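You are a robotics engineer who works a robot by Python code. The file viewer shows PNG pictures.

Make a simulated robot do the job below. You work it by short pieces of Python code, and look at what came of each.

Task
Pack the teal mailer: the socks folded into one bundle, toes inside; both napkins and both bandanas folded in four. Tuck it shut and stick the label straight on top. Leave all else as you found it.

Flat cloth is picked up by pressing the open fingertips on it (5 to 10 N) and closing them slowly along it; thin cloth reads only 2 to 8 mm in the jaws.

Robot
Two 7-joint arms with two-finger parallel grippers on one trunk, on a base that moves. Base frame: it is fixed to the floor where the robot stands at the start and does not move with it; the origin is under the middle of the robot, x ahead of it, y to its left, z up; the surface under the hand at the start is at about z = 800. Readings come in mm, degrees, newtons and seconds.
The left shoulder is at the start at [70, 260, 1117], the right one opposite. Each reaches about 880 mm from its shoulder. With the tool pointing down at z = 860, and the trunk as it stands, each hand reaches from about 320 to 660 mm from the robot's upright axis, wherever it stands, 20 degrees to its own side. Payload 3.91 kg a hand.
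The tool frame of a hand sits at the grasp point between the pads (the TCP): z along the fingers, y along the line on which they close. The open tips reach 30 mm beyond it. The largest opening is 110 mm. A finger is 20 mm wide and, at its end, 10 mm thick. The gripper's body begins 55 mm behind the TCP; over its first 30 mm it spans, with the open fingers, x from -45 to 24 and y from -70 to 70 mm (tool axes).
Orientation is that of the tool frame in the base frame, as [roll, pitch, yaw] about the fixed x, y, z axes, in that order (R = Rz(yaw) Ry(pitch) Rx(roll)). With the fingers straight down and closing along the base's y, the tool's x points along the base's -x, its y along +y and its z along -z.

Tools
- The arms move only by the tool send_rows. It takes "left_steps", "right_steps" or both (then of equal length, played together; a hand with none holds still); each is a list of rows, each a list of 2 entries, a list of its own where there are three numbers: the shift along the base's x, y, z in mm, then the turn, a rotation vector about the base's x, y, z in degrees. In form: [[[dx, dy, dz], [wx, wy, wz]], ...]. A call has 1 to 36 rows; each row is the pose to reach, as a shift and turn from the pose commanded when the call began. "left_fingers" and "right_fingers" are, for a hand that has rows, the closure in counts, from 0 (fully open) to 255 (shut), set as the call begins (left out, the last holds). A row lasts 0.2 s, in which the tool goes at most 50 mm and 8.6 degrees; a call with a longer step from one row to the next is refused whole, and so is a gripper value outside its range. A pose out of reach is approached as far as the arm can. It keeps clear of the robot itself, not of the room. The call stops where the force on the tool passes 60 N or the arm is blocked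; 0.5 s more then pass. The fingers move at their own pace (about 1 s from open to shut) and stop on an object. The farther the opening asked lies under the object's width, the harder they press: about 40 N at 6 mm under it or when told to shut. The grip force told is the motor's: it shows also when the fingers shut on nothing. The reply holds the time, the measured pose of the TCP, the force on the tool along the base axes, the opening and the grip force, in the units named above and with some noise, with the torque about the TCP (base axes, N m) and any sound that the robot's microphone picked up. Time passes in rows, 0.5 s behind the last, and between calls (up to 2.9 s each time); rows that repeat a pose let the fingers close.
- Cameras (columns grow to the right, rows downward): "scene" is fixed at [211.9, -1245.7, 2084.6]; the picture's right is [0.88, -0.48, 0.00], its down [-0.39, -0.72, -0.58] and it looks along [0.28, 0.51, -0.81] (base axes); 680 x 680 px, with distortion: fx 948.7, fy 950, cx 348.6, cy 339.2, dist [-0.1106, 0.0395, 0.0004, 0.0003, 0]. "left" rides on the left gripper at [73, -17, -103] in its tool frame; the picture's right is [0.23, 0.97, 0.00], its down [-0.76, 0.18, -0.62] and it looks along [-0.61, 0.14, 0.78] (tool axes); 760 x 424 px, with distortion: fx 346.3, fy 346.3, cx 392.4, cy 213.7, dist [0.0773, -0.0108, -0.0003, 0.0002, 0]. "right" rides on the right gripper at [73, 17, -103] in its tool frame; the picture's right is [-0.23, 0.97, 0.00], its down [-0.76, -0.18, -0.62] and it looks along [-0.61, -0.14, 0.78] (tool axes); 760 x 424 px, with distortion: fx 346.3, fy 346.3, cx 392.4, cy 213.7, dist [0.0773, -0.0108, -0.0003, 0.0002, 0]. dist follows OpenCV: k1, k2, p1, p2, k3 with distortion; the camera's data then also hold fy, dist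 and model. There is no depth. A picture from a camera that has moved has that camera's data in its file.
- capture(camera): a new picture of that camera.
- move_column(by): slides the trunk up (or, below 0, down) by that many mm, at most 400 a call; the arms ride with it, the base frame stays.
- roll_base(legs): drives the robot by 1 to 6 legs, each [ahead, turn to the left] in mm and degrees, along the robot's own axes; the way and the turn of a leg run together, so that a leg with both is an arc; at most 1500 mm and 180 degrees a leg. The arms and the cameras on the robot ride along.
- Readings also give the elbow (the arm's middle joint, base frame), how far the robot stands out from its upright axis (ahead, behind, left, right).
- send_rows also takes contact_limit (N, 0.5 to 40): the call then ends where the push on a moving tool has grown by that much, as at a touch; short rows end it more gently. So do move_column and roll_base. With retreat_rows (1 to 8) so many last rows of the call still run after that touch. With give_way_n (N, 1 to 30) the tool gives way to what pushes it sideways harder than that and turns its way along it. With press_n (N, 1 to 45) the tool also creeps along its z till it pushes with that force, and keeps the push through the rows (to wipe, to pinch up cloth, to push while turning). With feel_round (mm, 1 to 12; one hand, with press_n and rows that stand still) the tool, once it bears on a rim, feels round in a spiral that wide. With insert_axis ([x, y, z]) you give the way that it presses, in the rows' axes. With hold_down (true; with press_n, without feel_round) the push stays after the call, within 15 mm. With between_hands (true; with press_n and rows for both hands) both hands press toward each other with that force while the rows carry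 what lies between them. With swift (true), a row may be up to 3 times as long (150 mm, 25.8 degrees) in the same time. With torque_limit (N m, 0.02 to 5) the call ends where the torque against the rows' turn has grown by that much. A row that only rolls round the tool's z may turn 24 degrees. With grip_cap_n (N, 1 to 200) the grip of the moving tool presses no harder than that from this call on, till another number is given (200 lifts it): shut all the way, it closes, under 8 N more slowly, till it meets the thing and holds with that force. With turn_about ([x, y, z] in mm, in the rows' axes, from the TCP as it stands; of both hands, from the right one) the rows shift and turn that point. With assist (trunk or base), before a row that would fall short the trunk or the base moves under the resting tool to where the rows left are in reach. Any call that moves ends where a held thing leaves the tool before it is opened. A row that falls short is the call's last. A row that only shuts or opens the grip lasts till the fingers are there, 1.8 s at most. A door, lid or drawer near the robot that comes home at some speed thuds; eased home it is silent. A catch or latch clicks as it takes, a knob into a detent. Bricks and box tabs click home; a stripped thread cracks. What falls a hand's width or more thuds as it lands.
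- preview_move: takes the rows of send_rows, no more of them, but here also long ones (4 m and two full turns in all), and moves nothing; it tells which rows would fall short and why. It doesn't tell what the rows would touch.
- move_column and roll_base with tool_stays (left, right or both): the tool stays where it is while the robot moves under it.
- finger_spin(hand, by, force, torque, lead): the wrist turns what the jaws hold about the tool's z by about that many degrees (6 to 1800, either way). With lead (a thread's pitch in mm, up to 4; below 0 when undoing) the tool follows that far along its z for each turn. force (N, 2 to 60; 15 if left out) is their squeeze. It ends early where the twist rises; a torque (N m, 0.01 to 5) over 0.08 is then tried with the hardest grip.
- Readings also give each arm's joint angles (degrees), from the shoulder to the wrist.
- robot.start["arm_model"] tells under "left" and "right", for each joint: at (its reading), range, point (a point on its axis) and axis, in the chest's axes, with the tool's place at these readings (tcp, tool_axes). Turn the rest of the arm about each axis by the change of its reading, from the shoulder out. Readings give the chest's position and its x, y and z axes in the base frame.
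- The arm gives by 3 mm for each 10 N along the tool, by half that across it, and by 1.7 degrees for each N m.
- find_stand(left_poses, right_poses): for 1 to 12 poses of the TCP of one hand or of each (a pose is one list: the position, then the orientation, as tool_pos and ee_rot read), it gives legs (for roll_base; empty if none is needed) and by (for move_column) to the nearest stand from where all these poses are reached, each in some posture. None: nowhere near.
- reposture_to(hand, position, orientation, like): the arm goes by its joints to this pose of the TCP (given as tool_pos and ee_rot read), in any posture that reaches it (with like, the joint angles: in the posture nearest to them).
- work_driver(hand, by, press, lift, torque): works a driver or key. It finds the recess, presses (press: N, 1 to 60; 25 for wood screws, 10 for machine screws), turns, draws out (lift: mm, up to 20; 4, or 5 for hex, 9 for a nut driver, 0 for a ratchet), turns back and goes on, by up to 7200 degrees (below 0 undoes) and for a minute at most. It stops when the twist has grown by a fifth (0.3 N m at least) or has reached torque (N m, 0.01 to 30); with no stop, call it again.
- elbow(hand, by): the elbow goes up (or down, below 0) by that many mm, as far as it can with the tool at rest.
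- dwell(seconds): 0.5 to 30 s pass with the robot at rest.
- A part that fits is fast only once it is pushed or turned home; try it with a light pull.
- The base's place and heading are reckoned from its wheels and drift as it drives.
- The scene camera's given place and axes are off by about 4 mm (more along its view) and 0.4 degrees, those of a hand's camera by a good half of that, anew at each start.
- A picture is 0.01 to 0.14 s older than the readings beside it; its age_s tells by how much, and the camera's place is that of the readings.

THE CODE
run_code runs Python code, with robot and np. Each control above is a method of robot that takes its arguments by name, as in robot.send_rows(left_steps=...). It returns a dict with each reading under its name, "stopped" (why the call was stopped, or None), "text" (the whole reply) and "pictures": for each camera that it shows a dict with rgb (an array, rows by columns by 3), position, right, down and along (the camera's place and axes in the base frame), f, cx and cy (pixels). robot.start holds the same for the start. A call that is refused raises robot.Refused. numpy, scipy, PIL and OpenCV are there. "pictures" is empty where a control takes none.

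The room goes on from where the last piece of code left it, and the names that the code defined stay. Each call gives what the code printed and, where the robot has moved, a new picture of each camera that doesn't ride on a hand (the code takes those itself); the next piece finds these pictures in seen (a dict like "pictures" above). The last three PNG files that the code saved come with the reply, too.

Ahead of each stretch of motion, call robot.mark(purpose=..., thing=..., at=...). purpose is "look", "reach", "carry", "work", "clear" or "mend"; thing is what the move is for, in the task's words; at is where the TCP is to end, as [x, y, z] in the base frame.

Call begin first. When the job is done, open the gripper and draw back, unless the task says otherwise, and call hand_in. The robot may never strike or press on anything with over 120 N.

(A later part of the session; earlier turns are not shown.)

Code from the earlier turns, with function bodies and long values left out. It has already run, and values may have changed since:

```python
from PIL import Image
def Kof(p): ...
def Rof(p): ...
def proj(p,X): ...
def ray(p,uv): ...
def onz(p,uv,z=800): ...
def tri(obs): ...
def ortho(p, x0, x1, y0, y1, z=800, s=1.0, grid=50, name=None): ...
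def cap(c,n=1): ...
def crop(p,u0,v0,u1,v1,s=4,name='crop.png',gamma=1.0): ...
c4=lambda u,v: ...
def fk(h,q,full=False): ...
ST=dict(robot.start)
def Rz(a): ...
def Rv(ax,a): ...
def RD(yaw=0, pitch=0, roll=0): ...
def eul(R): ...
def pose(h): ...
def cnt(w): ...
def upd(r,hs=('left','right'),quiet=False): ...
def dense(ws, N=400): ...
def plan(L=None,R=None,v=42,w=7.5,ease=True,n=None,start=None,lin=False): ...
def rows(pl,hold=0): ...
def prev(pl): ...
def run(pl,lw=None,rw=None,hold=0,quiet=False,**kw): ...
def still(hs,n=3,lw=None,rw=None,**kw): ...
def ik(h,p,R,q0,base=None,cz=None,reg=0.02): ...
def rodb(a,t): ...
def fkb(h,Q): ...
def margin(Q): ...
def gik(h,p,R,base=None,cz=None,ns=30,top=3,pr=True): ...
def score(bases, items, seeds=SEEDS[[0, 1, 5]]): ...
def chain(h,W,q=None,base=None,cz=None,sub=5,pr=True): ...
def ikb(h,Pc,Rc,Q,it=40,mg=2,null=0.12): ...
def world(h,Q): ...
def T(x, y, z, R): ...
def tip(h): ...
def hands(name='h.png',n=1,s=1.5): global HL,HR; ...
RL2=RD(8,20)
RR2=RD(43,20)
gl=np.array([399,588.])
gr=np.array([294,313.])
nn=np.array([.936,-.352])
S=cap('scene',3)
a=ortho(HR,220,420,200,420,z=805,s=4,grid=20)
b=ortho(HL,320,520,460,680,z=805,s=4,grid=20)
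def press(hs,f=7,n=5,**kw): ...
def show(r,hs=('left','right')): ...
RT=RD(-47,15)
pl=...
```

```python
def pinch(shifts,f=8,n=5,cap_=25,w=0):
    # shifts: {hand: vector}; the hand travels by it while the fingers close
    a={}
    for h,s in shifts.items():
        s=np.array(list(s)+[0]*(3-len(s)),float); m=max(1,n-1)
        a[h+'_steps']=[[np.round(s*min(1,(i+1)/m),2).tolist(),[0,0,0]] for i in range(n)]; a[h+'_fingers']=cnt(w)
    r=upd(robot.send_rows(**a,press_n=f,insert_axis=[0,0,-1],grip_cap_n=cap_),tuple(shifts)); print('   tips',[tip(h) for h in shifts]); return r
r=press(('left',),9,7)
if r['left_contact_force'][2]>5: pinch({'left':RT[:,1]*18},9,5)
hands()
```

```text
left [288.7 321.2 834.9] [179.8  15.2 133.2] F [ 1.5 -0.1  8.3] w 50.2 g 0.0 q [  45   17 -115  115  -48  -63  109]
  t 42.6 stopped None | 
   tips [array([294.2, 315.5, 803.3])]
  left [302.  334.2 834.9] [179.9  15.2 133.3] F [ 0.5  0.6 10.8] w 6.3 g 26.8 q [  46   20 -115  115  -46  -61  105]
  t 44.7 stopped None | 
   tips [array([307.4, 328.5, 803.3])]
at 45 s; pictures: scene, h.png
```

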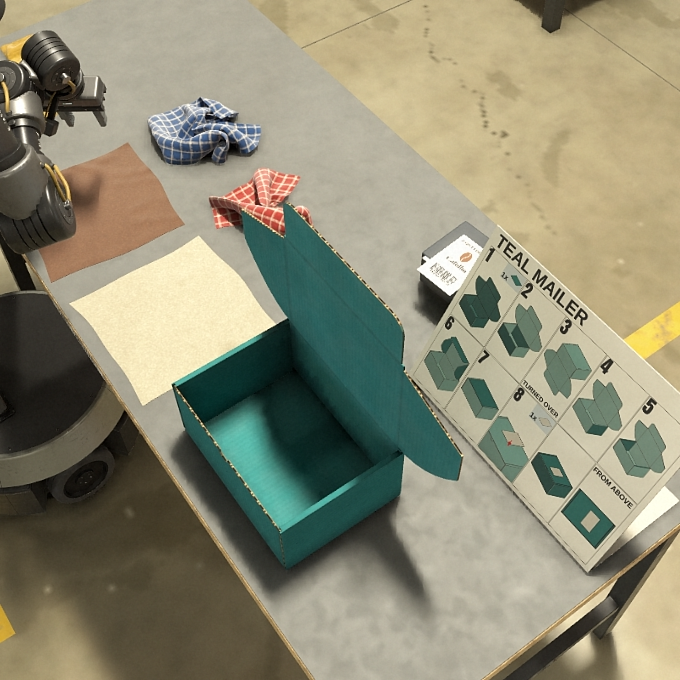

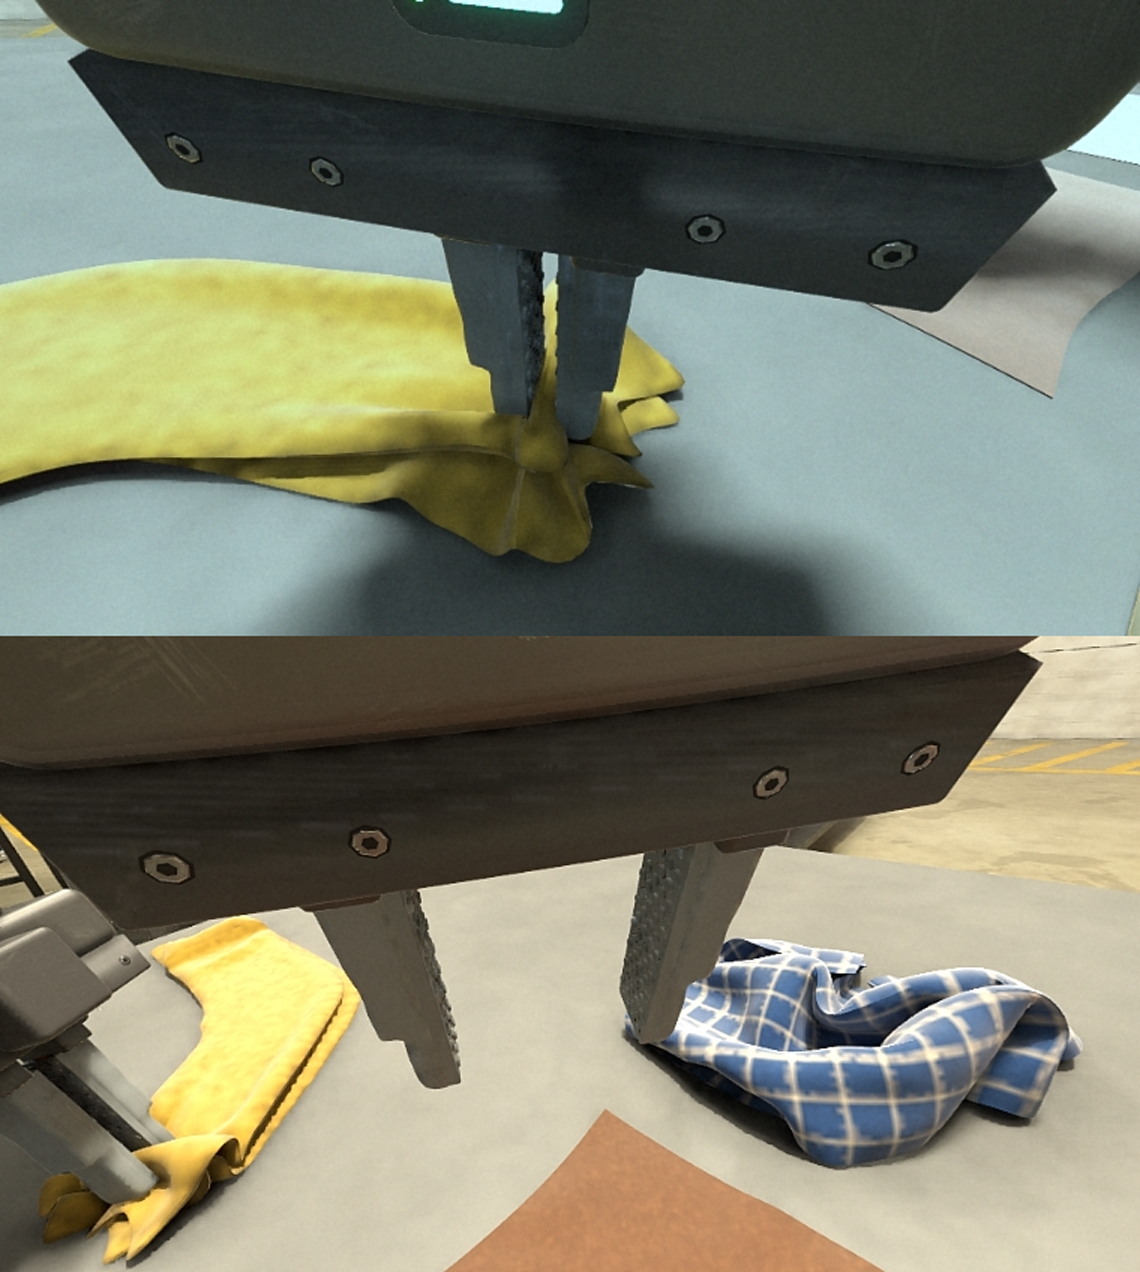

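```python
E=T(390,465,828,RD(-18,15,-35))
robot.mark(purpose='work',thing='fold the toes of the socks in',at=E[0].tolist())
pl=plan(L=[T(328,350,846,RD(-45,15,-3)),T(366,390,876,RD(-35,15,-12)),T(385,438,858,RD(-24,15,-26)),E],v=20,w=6)
prev(pl); run(pl)
hands()
```

```text
preview: every row is in reach
  left [389.5 483.4 851.7] [-145.1   15.1  161.6] F [ 0.  -0.5  0.7] w 5.9 g 25.9 q [ 48  48 -99  99 -32   1  91]
  t 47.9 stopped None |
at 48 s; pictures: scene, h.png
```

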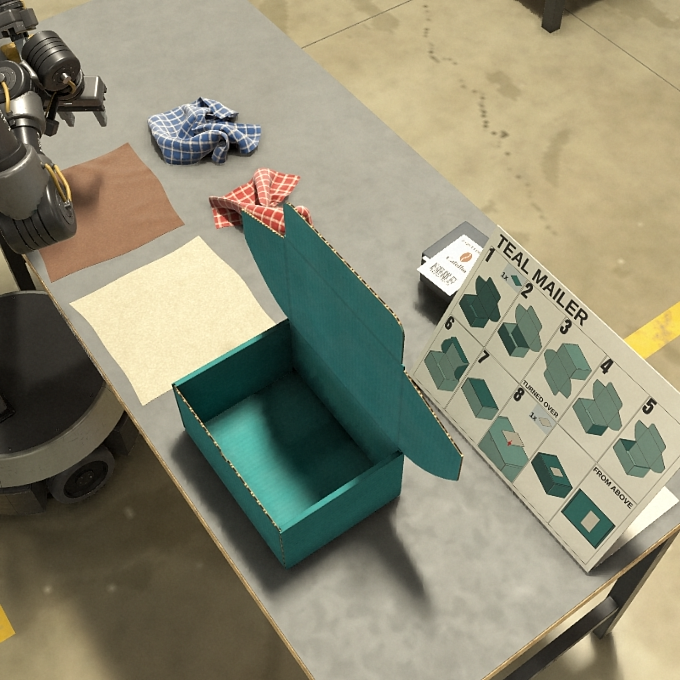

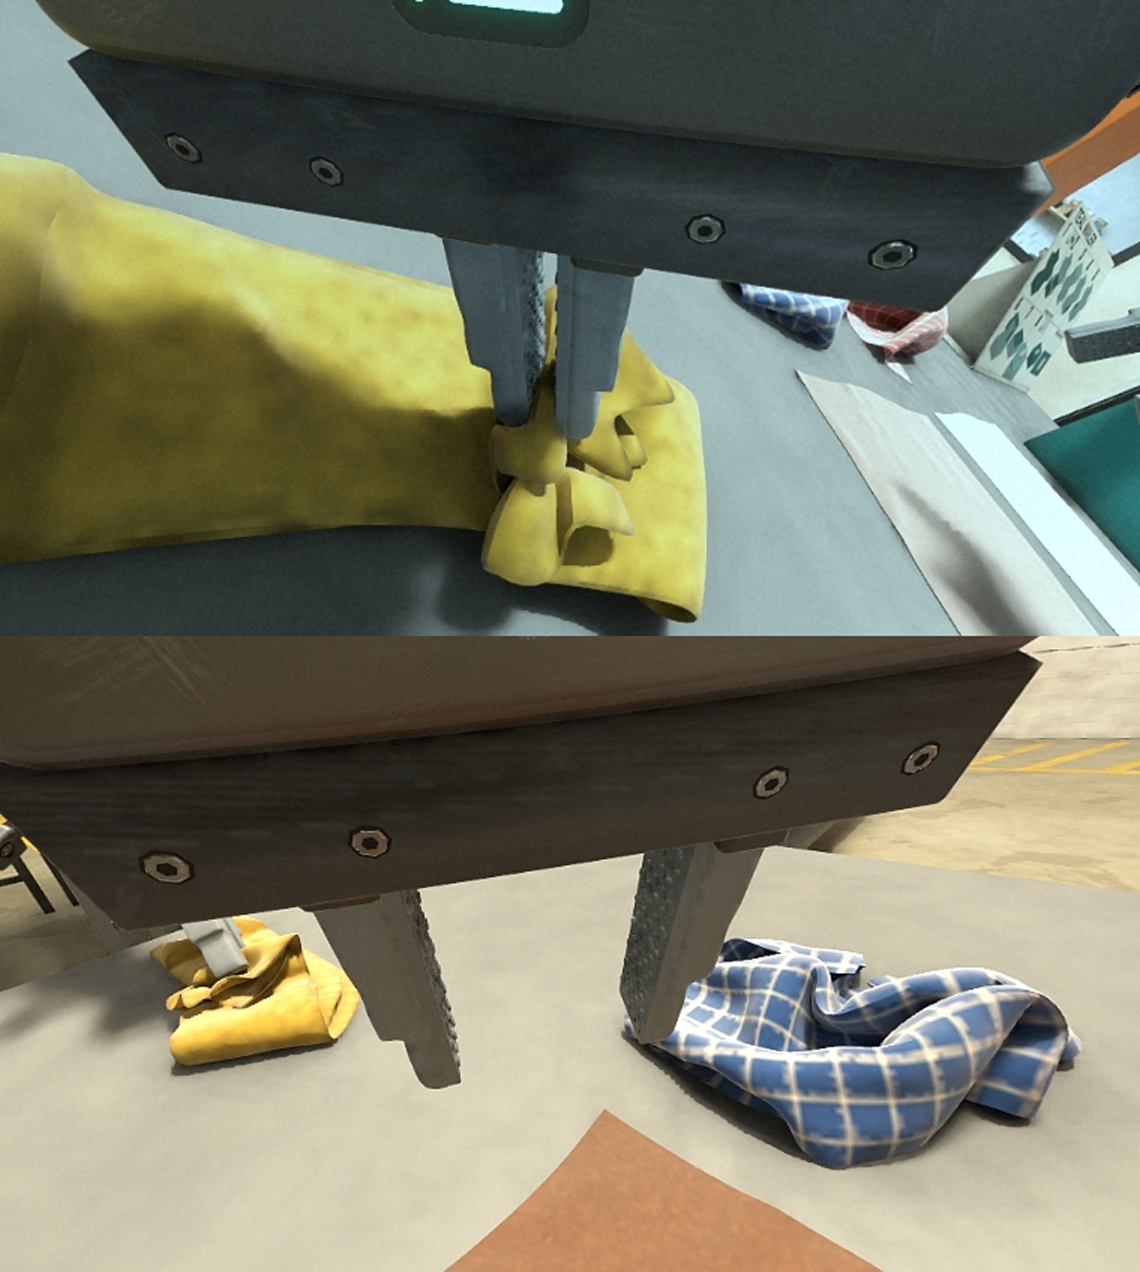

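```python
a=ortho(HL,300,500,330,650,z=806,s=3,grid=20); b=ortho(HR,300,500,330,650,z=810,s=3,grid=20)
Image.fromarray(np.vstack([a,b])).save('ol.png')
f=lambda u,v:(759-(u+.5)/1.5+.5,423-(v+.5)/1.5+.5)
g=lambda u,v:(759-(u+.5)/1.5+.5,423-(v-636+.5)/1.5+.5)
print(tri([(HL,f(697,618)),(HR,g(175,1058))]),tri([(HL,f(520,583)),(HR,g(170,1000))]))
```

```text
(array([335.1, 412.8, 813.3]), [array([-1.7, -5.4]), array([-2.4,  1.3])]) (array([344.4, 478.9, 820. ]), [array([0.1, 1.3]), array([ 0.3, -0.2])])
at 48 s; pictures: ol.png
```

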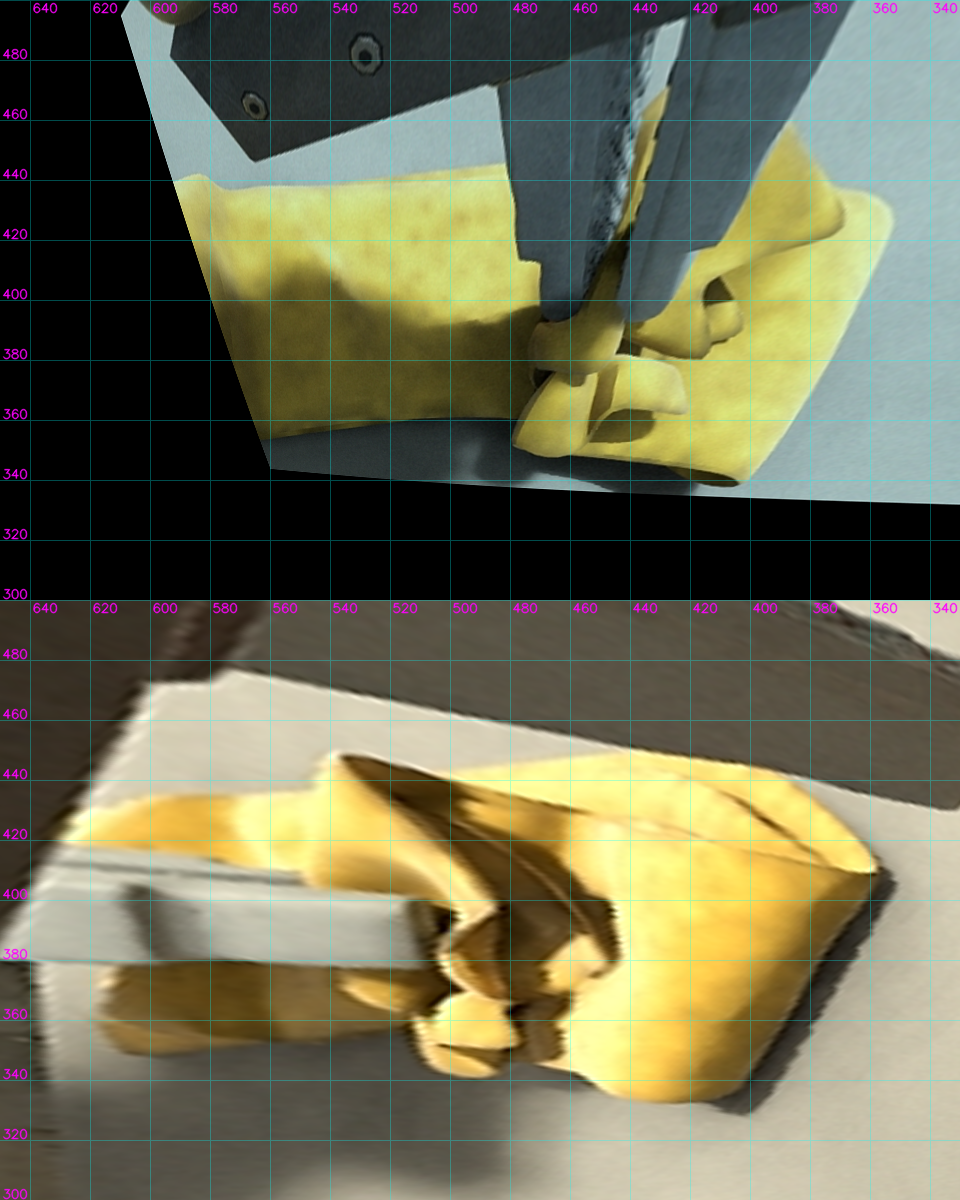

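```python
RE=RD(-15,15,-35)
run(plan(L=[T(404,464,823,RE)],v=12))
robot.mark(purpose='clear',thing='toes of the socks',at=T(398,540,880,RD(0,18,-12))[0].tolist())
still(('left',),1,lw=24)
pl=plan(L=[T(398,482,852,RD(-12,15,-30)),T(385,540,880,RD(0,18,-10))],v=30)
run(pl)
hands()
a=ortho(HL,300,500,330,670,z=806,s=3,grid=20); b=ortho(HR,300,500,330,670,z=810,s=3,grid=20)
Image.fromarray(np.vstack([a,b])).save('ol.png')
```

```text
left [402.3 481.7 848.9] [-144.7   14.7  165.2] F [-0.5 -0.3  0.7] w 5.9 g 25.5 q [ 48  48 -99  98 -30   1  94]
  t 48.6 stopped None | 
  left [402.1 481.9 848.9] [-144.7   14.8  165.2] F [-0.3 -0.3  0.8] w 24.1 g 0.1 q [ 48  48 -99  98 -30   1  94]
  t 49.3 stopped None | 
  left [375.7 546.  912. ] [-169.9   18.   180. ] F [-0.1  0.3  0.3] w 24.1 g 0.1 q [ 50  58 -98 124 -36 -43 116]
  t 51.2 stopped None |
at 51 s; pictures: scene, h.png, ol.png
```

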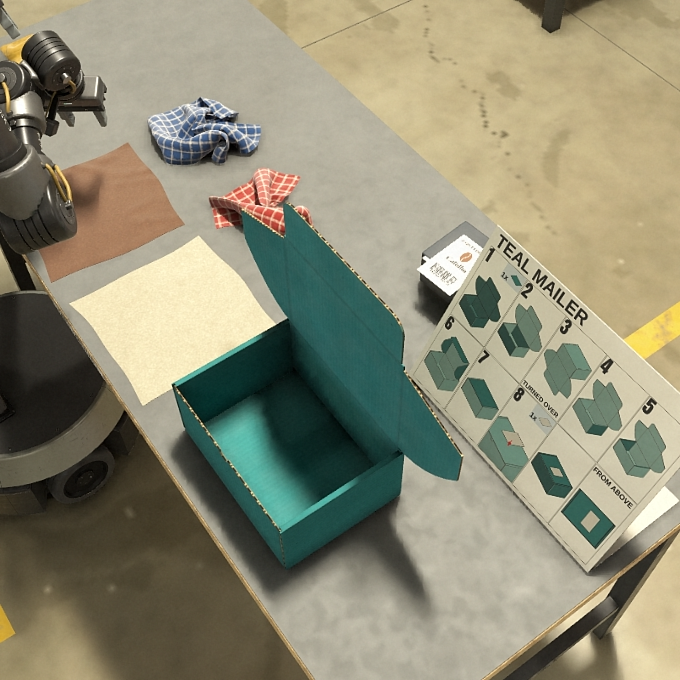

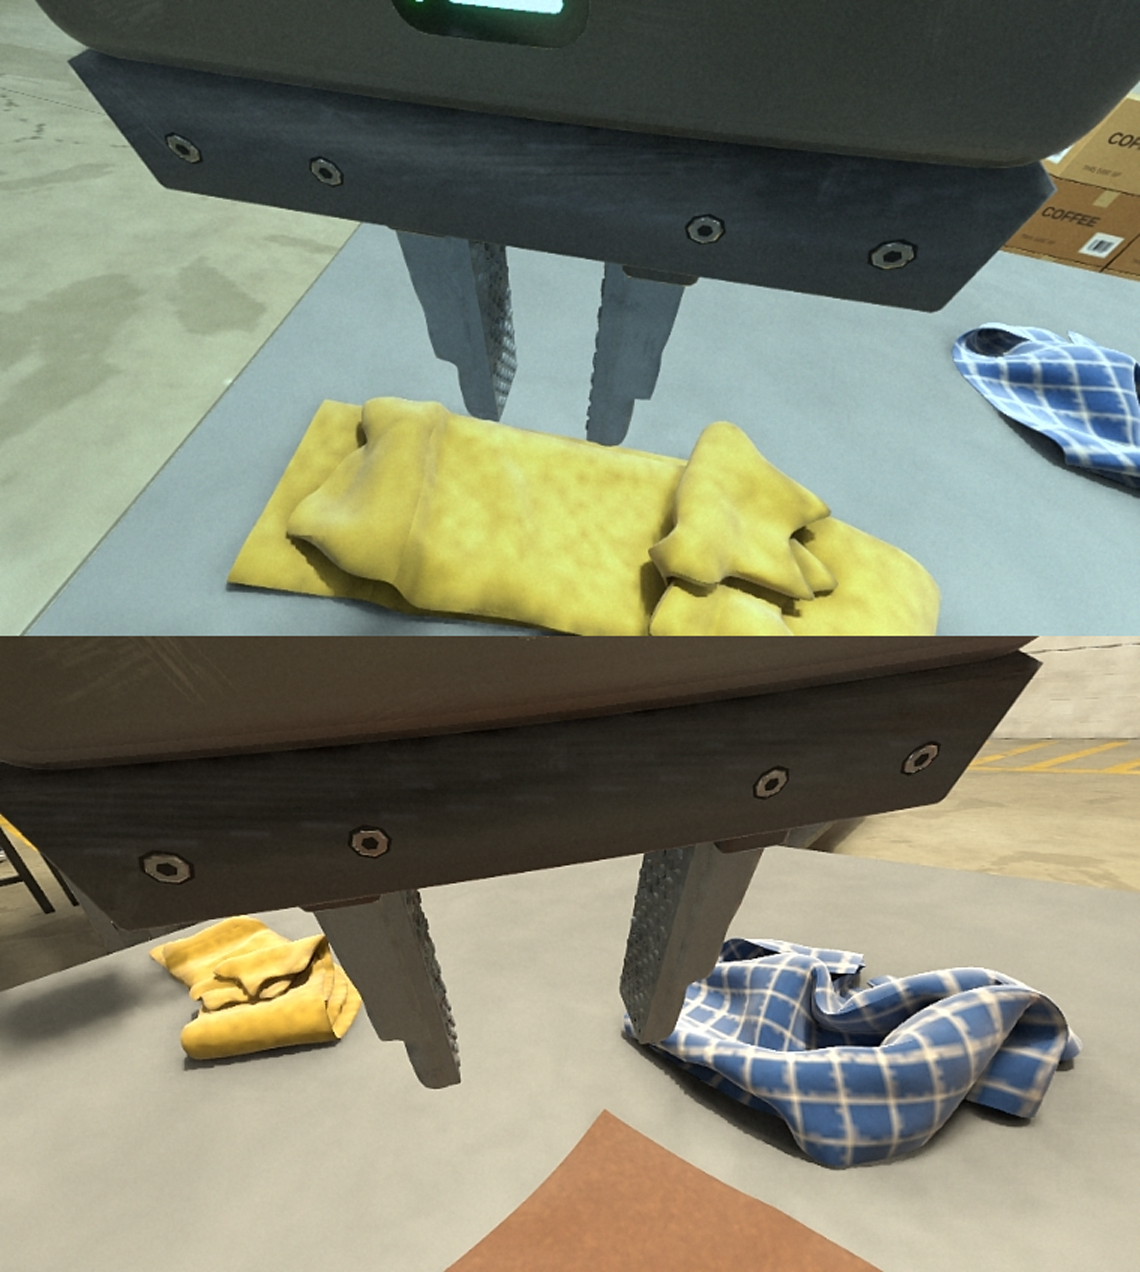

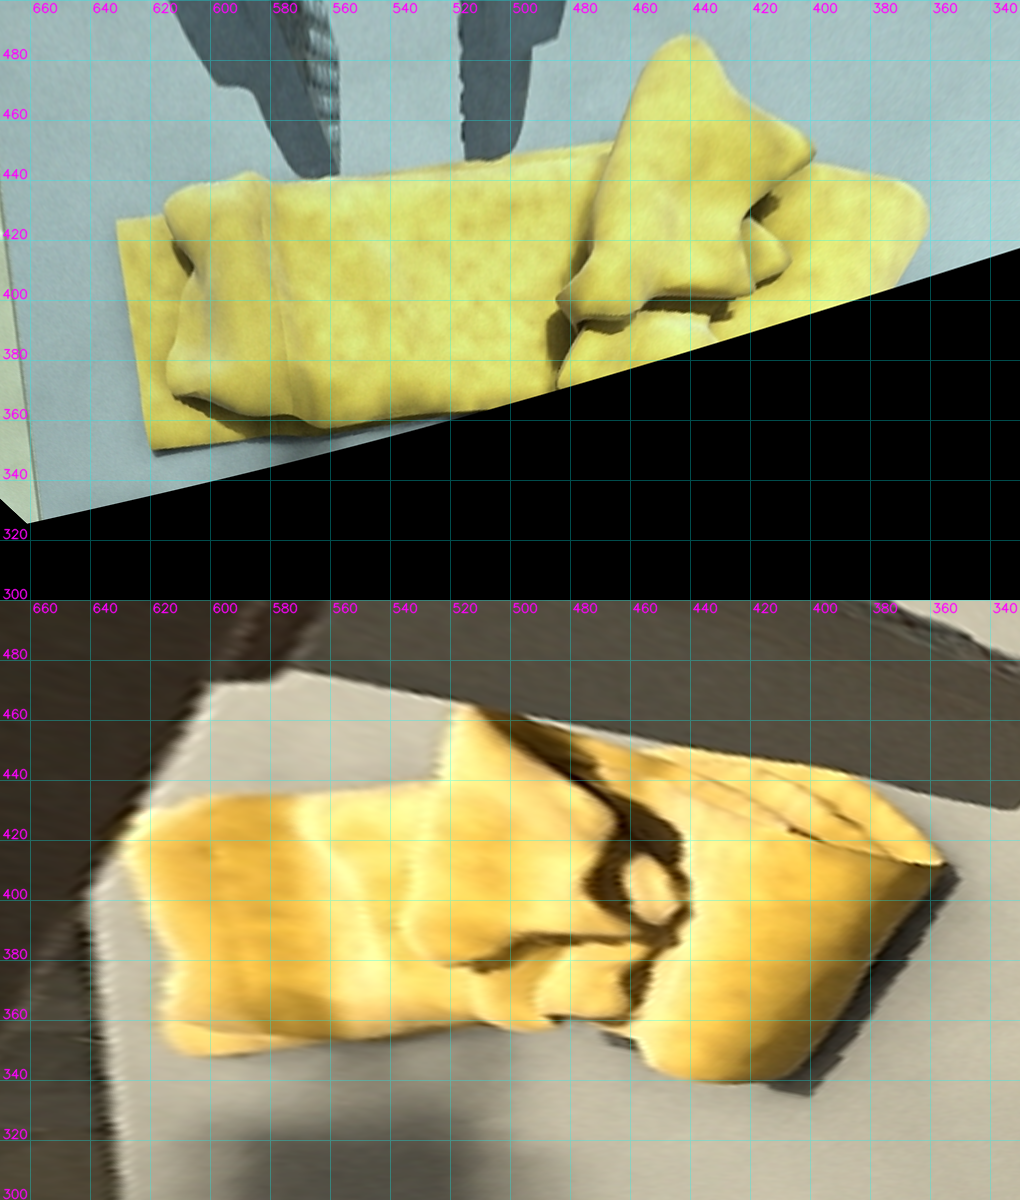

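```python
RC=RD(6,15,-1.5)
robot.mark(purpose='reach',thing='cuffs of both socks',at=T(396,595,804,RC)[0].tolist())
pl=plan(L=[T(394,590,845,RD(5,16,-3)),T(396,595,810,RC)],v=35)
fold=[T(398,560,860,RD(4,18,4)),T(401,500,895,RD(2,20,12)),T(402,440,872,RD(0,22,22)),T(402,410,845,RD(0,22,28))]
a=plan(L=[T(394,590,845,RD(5,16,-3)),T(396,595,810,RC)]+fold,v=45); prev(a)
run(pl,lw=40)
r=press(('left',),9,7)
hands()
```

```text
preview: left hand would fall short: row 5, 6, 7, 8, 9 (row 5: joint 5, 7 at its end (1 is at the shoulder); short by 5.0 mm and 1.0 degrees; another posture of the arm reaches the last pose; with assist the robot looks for a place from which the rows are in reach)
  left [388.2 594.5 840.9] [-178.5   14.8 -173.9] F [0.  0.2 0.3] w 40.3 g 0.0 q [  47   53 -100  109  -34  -44  118]
  t 52.4 stopped None | 
  left [388.1 594.7 834.7] [-178.6   15.  -173.9] F [-0.8  0.5  8.9] w 39.9 g 0.0 q [  46   53 -100  108  -33  -44  117]
  t 54.0 stopped None | 
   tips [array([395.9, 594.8, 803.1])]
at 54 s; pictures: scene, h.png
```

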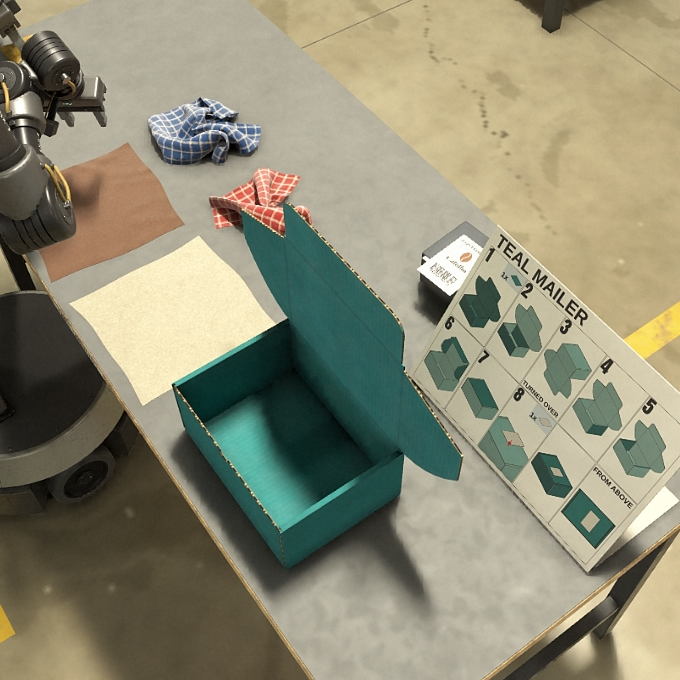

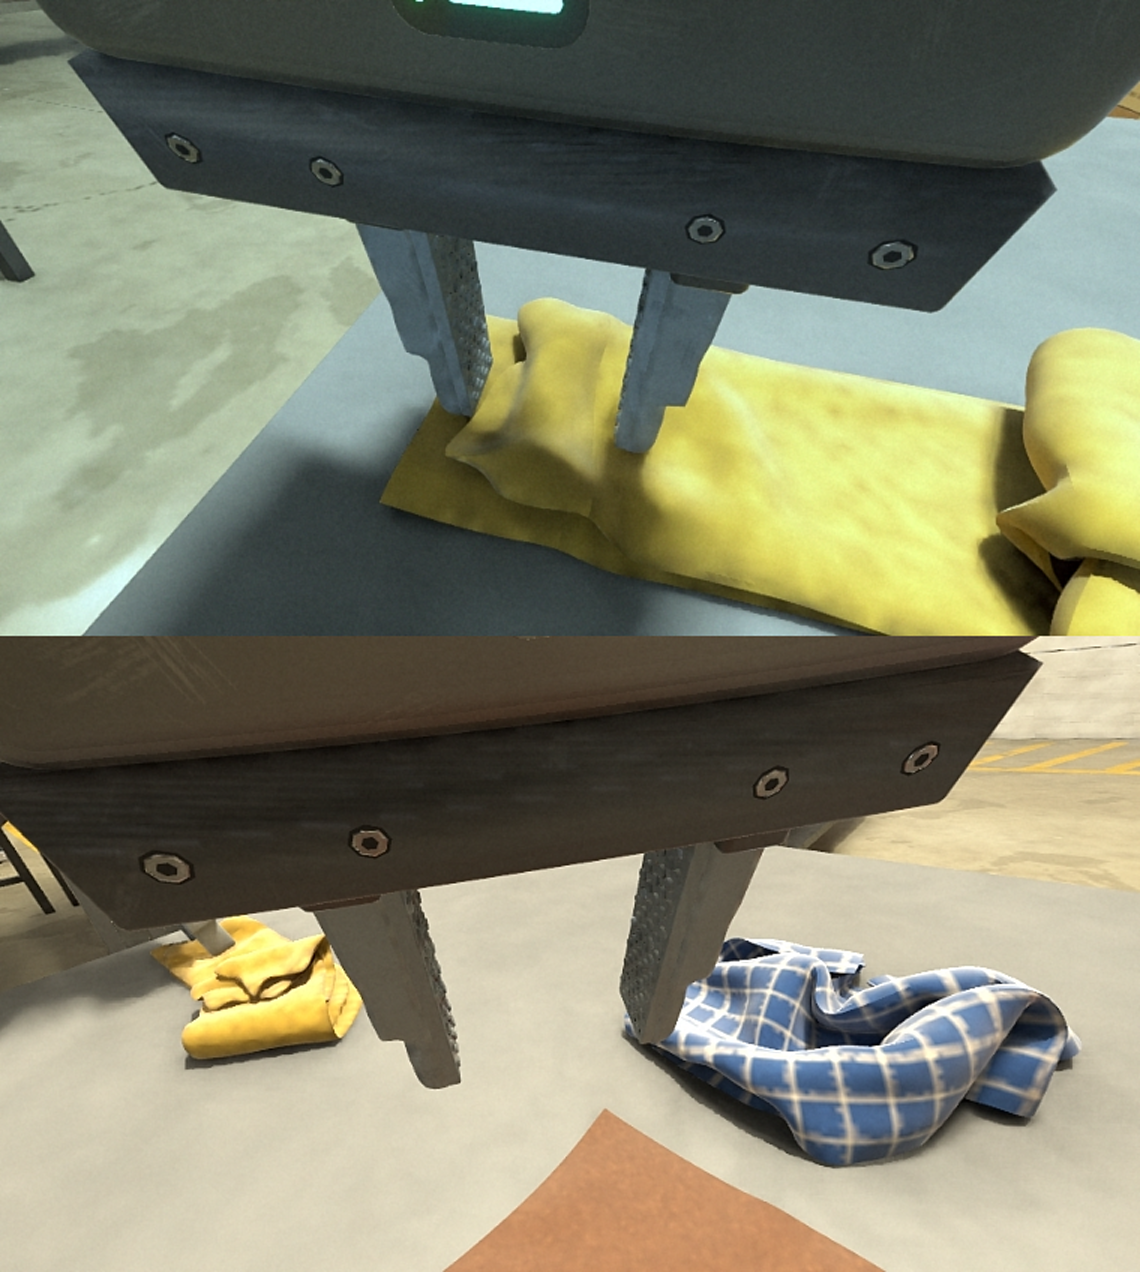

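```python
pinch({'left':-RC[:,1]*[1,1,0]*15},9,5)
hands()
for rl,pt in ((0,15),(8,15),(15,10),(15,25)):
    fold=[T(399,555,845,RD(4,pt,rl*.1)),T(403,505,885,RD(2,pt,rl*.4)),T(405,455,868,RD(0,pt,rl*.8)),T(405,425,840,RD(0,pt,rl))]
    print(rl,pt); prev(plan(L=fold,v=20))
print(ST['left_elbow'])
```

```text
left [390.3 579.8 834.7] [-178.9   15.2 -174.1] F [-0.7  1.8  8.2] w 6.6 g 27.0 q [ 46  51 -99 109 -35 -47 119]
  t 55.7 stopped None | 
   tips [array([398.2, 580. , 803.1])]
0 15
preview: every row is in reach
8 15
preview: left hand would fall short: row 8, 9, 10, 11, 12 (row 8: joint 5, 7 at its end (1 is at the shoulder); short by 10.0 mm and 1.0 degrees; another posture of the arm reaches the last pose; with assist the robot looks for a place from which the rows are in reach)
15 10
preview: left hand would fall short: row 7, 8, 9, 10, 11, 12 (row 7: joint 5, 7 at its end (1 is at the shoulder); short by 11.0 mm and 1.0 degrees; another posture of the arm reaches the last pose; with assist the robot looks for a place from which the rows are in reach)
15 25
preview: every row is in reach
[234.0, 789.0, 1205.0]
at 56 s; pictures: scene, h.png
```

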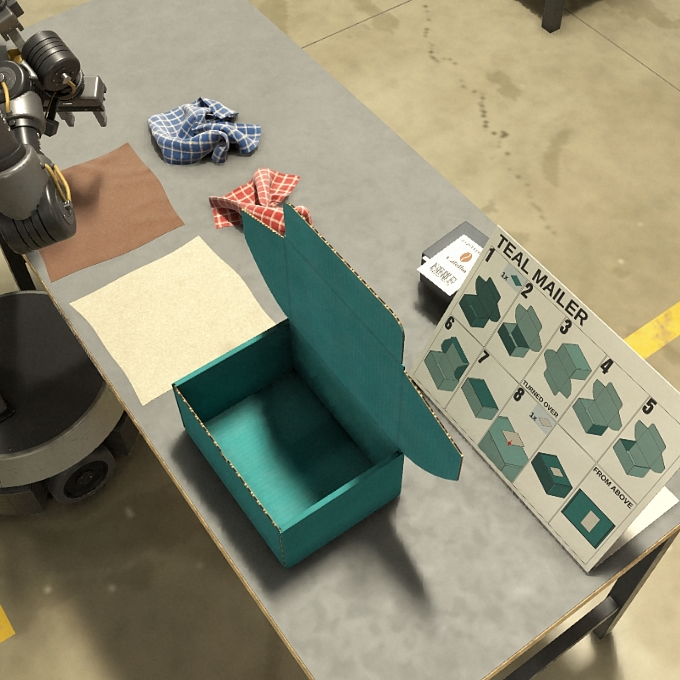

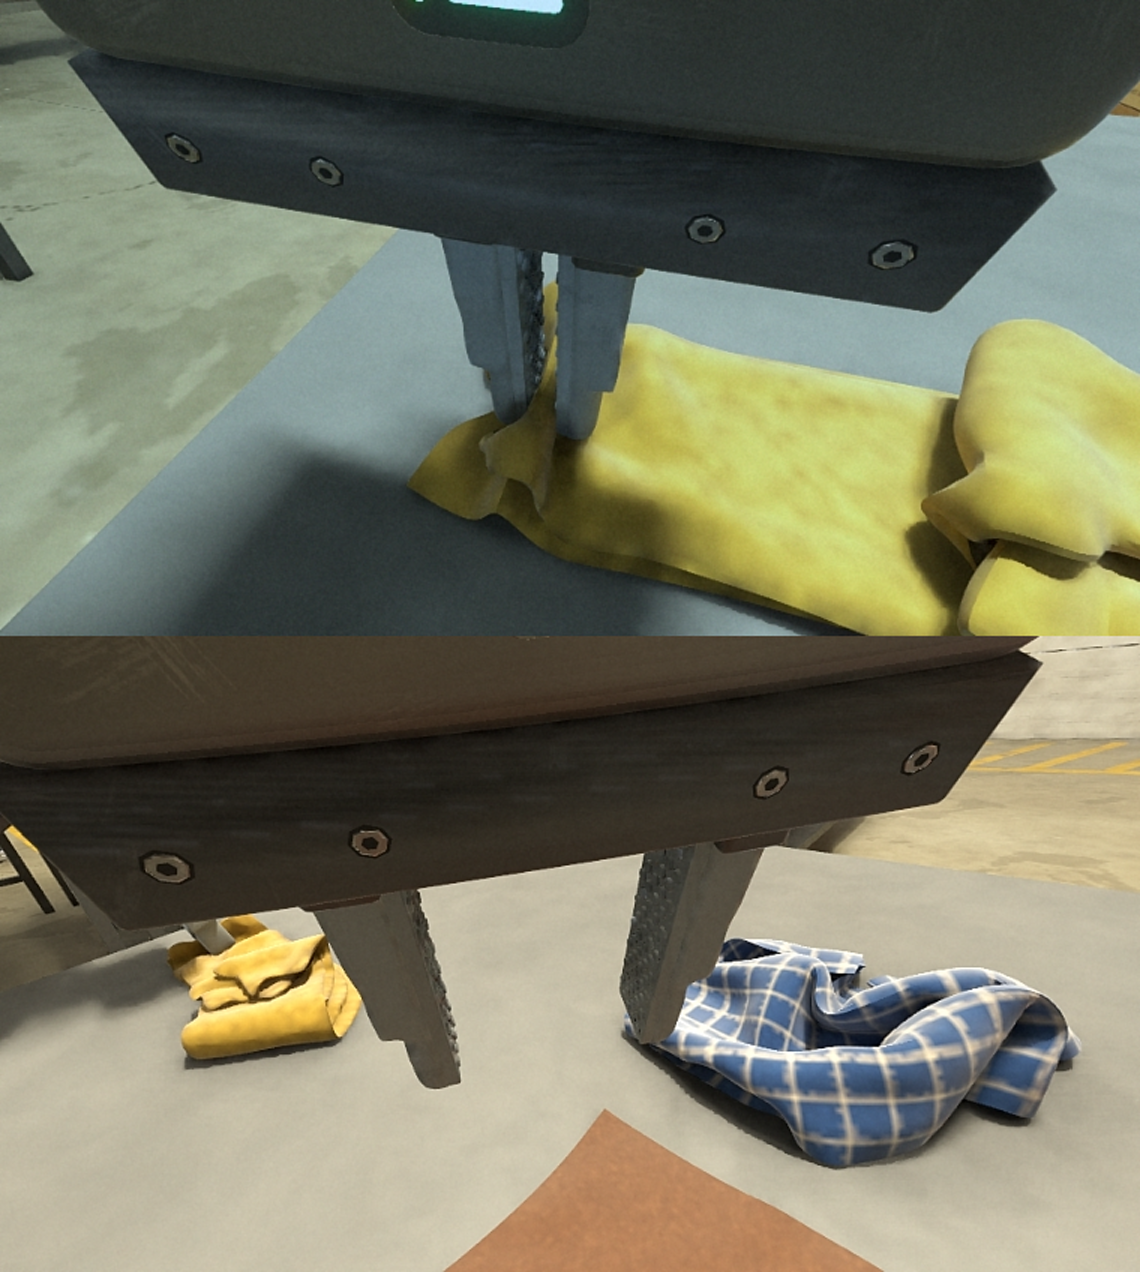

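```python
rl,pt=14,24
fold=[T(399,556,846,RD(4,18,rl*.1)),T(403,503,884,RD(1,22,rl*.4)),T(405,452,868,RD(-3,pt,rl*.8)),T(405,420,840,RD(-5,pt,rl))]
robot.mark(purpose='work',thing='fold the cuffs over the toes',at=fold[-1][0].tolist())
pl=plan(L=fold,v=18); prev(pl); run(pl)
hands()
a=ortho(HL,300,500,330,670,z=825,s=3,grid=20); b=ortho(HR,300,500,330,670,z=825,s=3,grid=20)
Image.fromarray(np.vstack([a,b])).save('ol.png')
```

```text
preview: left hand would fall short: row 8, 9, 10, 11, 12, 13, 14 (row 8: joint 5, 7 at its end (1 is at the shoulder); short by 12.0 mm and 1.0 degrees; another posture of the arm reaches the last pose; with assist the robot looks for a place from which the rows are in reach)
  left [391.8 503.8 910.5] [ 175.2   21.4 -178.8] F [-0.1  0.6  0.1] w 6.3 g 26.5 q [  54   34 -100  124  -83  -64  172]
  t 57.9 stopped None | left hand out of reach, approached as far as the arm can: row 8 (row 8: joint 5, 7 at its end (1 is at the shoulder); short by 12.0 mm and 1.0 degrees)
at 58 s; pictures: scene, h.png, ol.png
```

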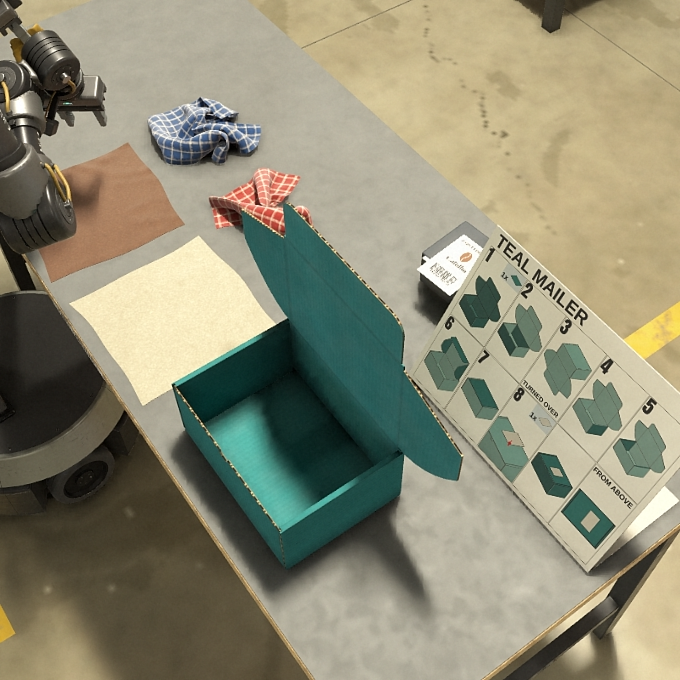

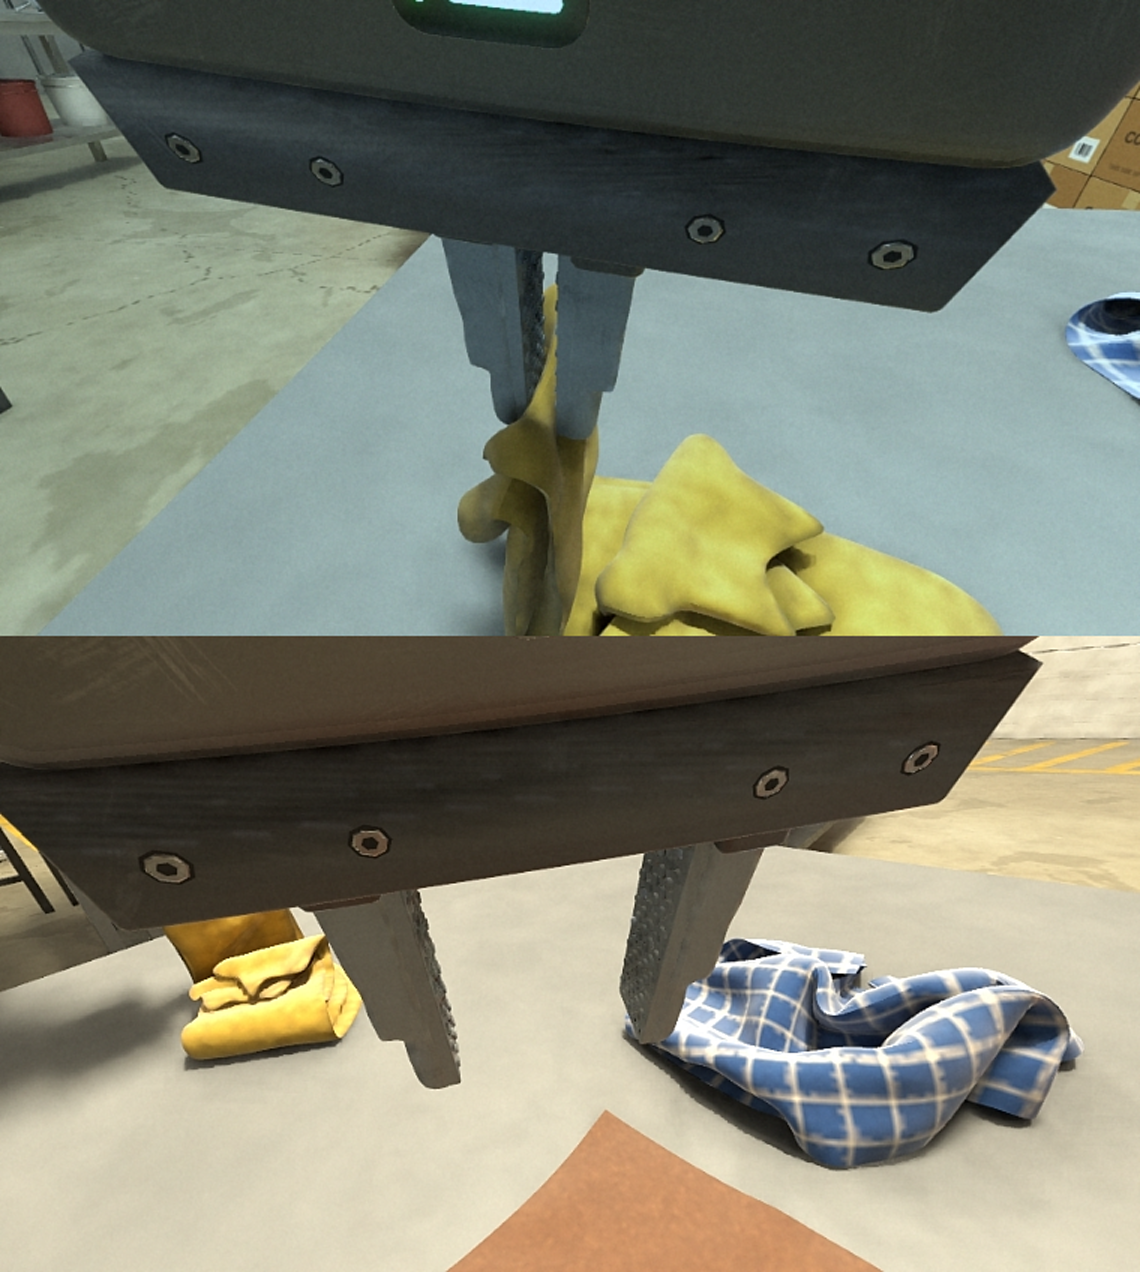

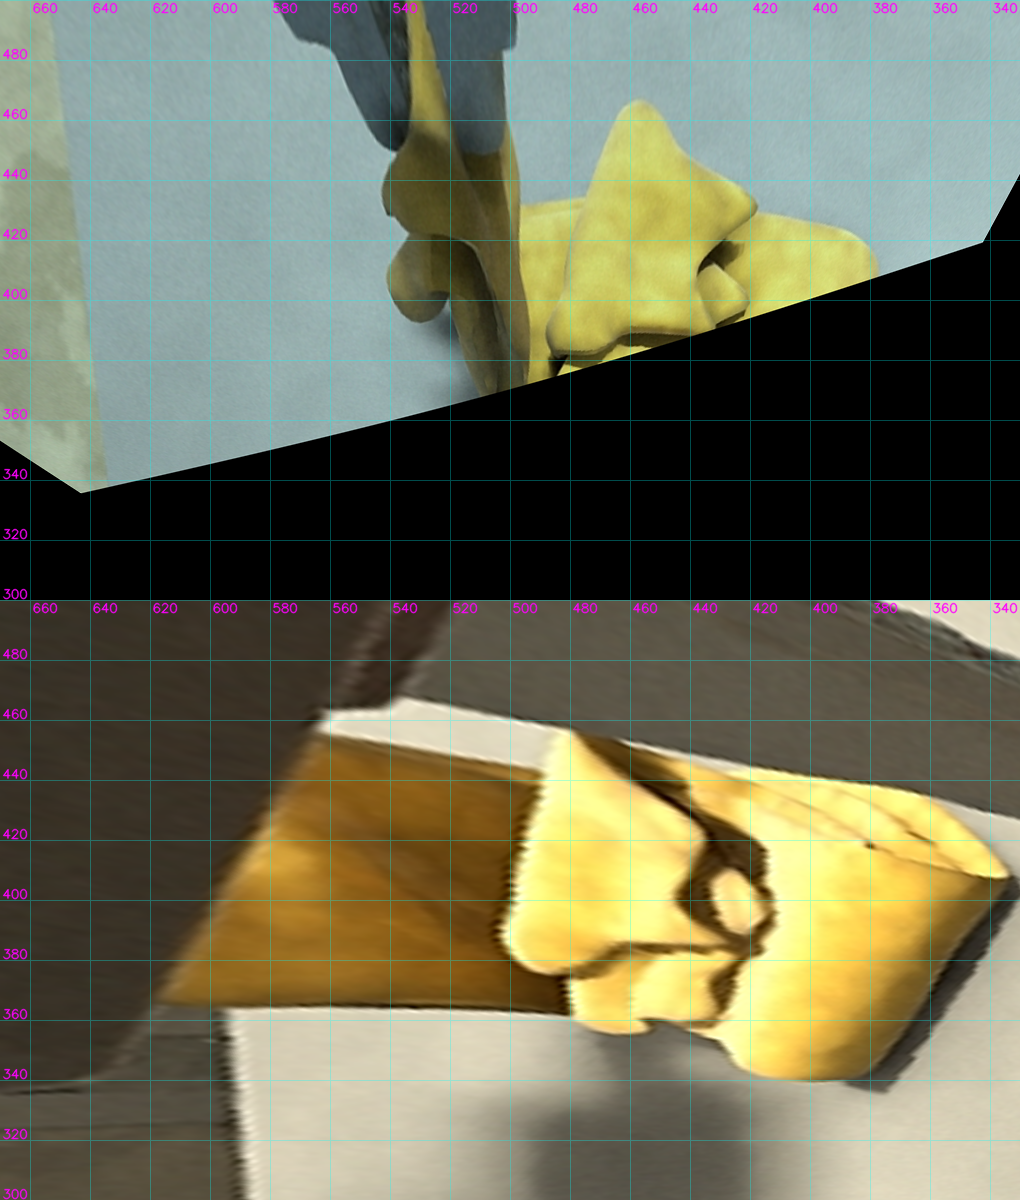

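```python
def ok(pl):
    n=len(next(iter(pl.values())))
    if n>36:
        idx=np.unique(np.linspace(0,n-1,36).round().astype(int)); pl={h:[W[i] for i in idx] for h,W in pl.items()}
    t=robot.preview_move(**rows(pl))['text']
    if 'every row is in reach' in t: return True
    print('PREVIEW:',t[:500]); return False
def go(pl,**kw):
    if not ok(pl): raise RuntimeError('not in reach')
    return run(pl,**kw)
for rl,pt in ((14,28),(10,28),(5,26),(0,22)):
    fold=[T(404,478,880,RD(0,pt,4)),T(405,448,865,RD(-2,pt,rl*.8)),T(405,420,840,RD(-4,pt,rl))]
    pl=plan(L=fold,v=18)
    if ok(pl): print(rl,pt); run(pl); break
hands()
a=ortho(HL,300,500,330,670,z=825,s=3,grid=20); b=ortho(HR,300,500,330,670,z=825,s=3,grid=20)
Image.fromarray(np.vstack([a,b])).save('ol.png')
```

```text
PREVIEW: left hand would fall short: row 2, 3, 4, 5, 6, 7 (row 2: joint 5, 7 at its end (1 is at the shoulder); short by 10.0 mm and 2.0 degrees; another posture of the arm reaches the last pose; with assist the robot looks for a place from which the rows are in reach)
PREVIEW: left hand would fall short: row 2, 3, 4, 5, 6, 7 (row 2: joint 5, 7 at its end (1 is at the shoulder); short by 10.0 mm and 2.0 degrees; another posture of the arm reaches the last pose; with assist the robot looks for a place from which the rows are in reach)
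PREVIEW: left hand would fall short: row 2, 3, 4 (row 2: joint 5, 7 at its end (1 is at the shoulder); short by 10.0 mm and 1.0 degrees; another posture of the arm reaches the last pose; with assist the robot looks for a place from which the rows are in reach)
PREVIEW: left hand would fall short: row 2 (row 2: joint 5, 7 at its end (1 is at the shoulder); short by 17.0 mm and 1.0 degrees; another posture of the arm reaches the last pose; with assist the robot looks for a place from which the rows are in reach)
at 58 s; pictures: scene, h.png, ol.png
```

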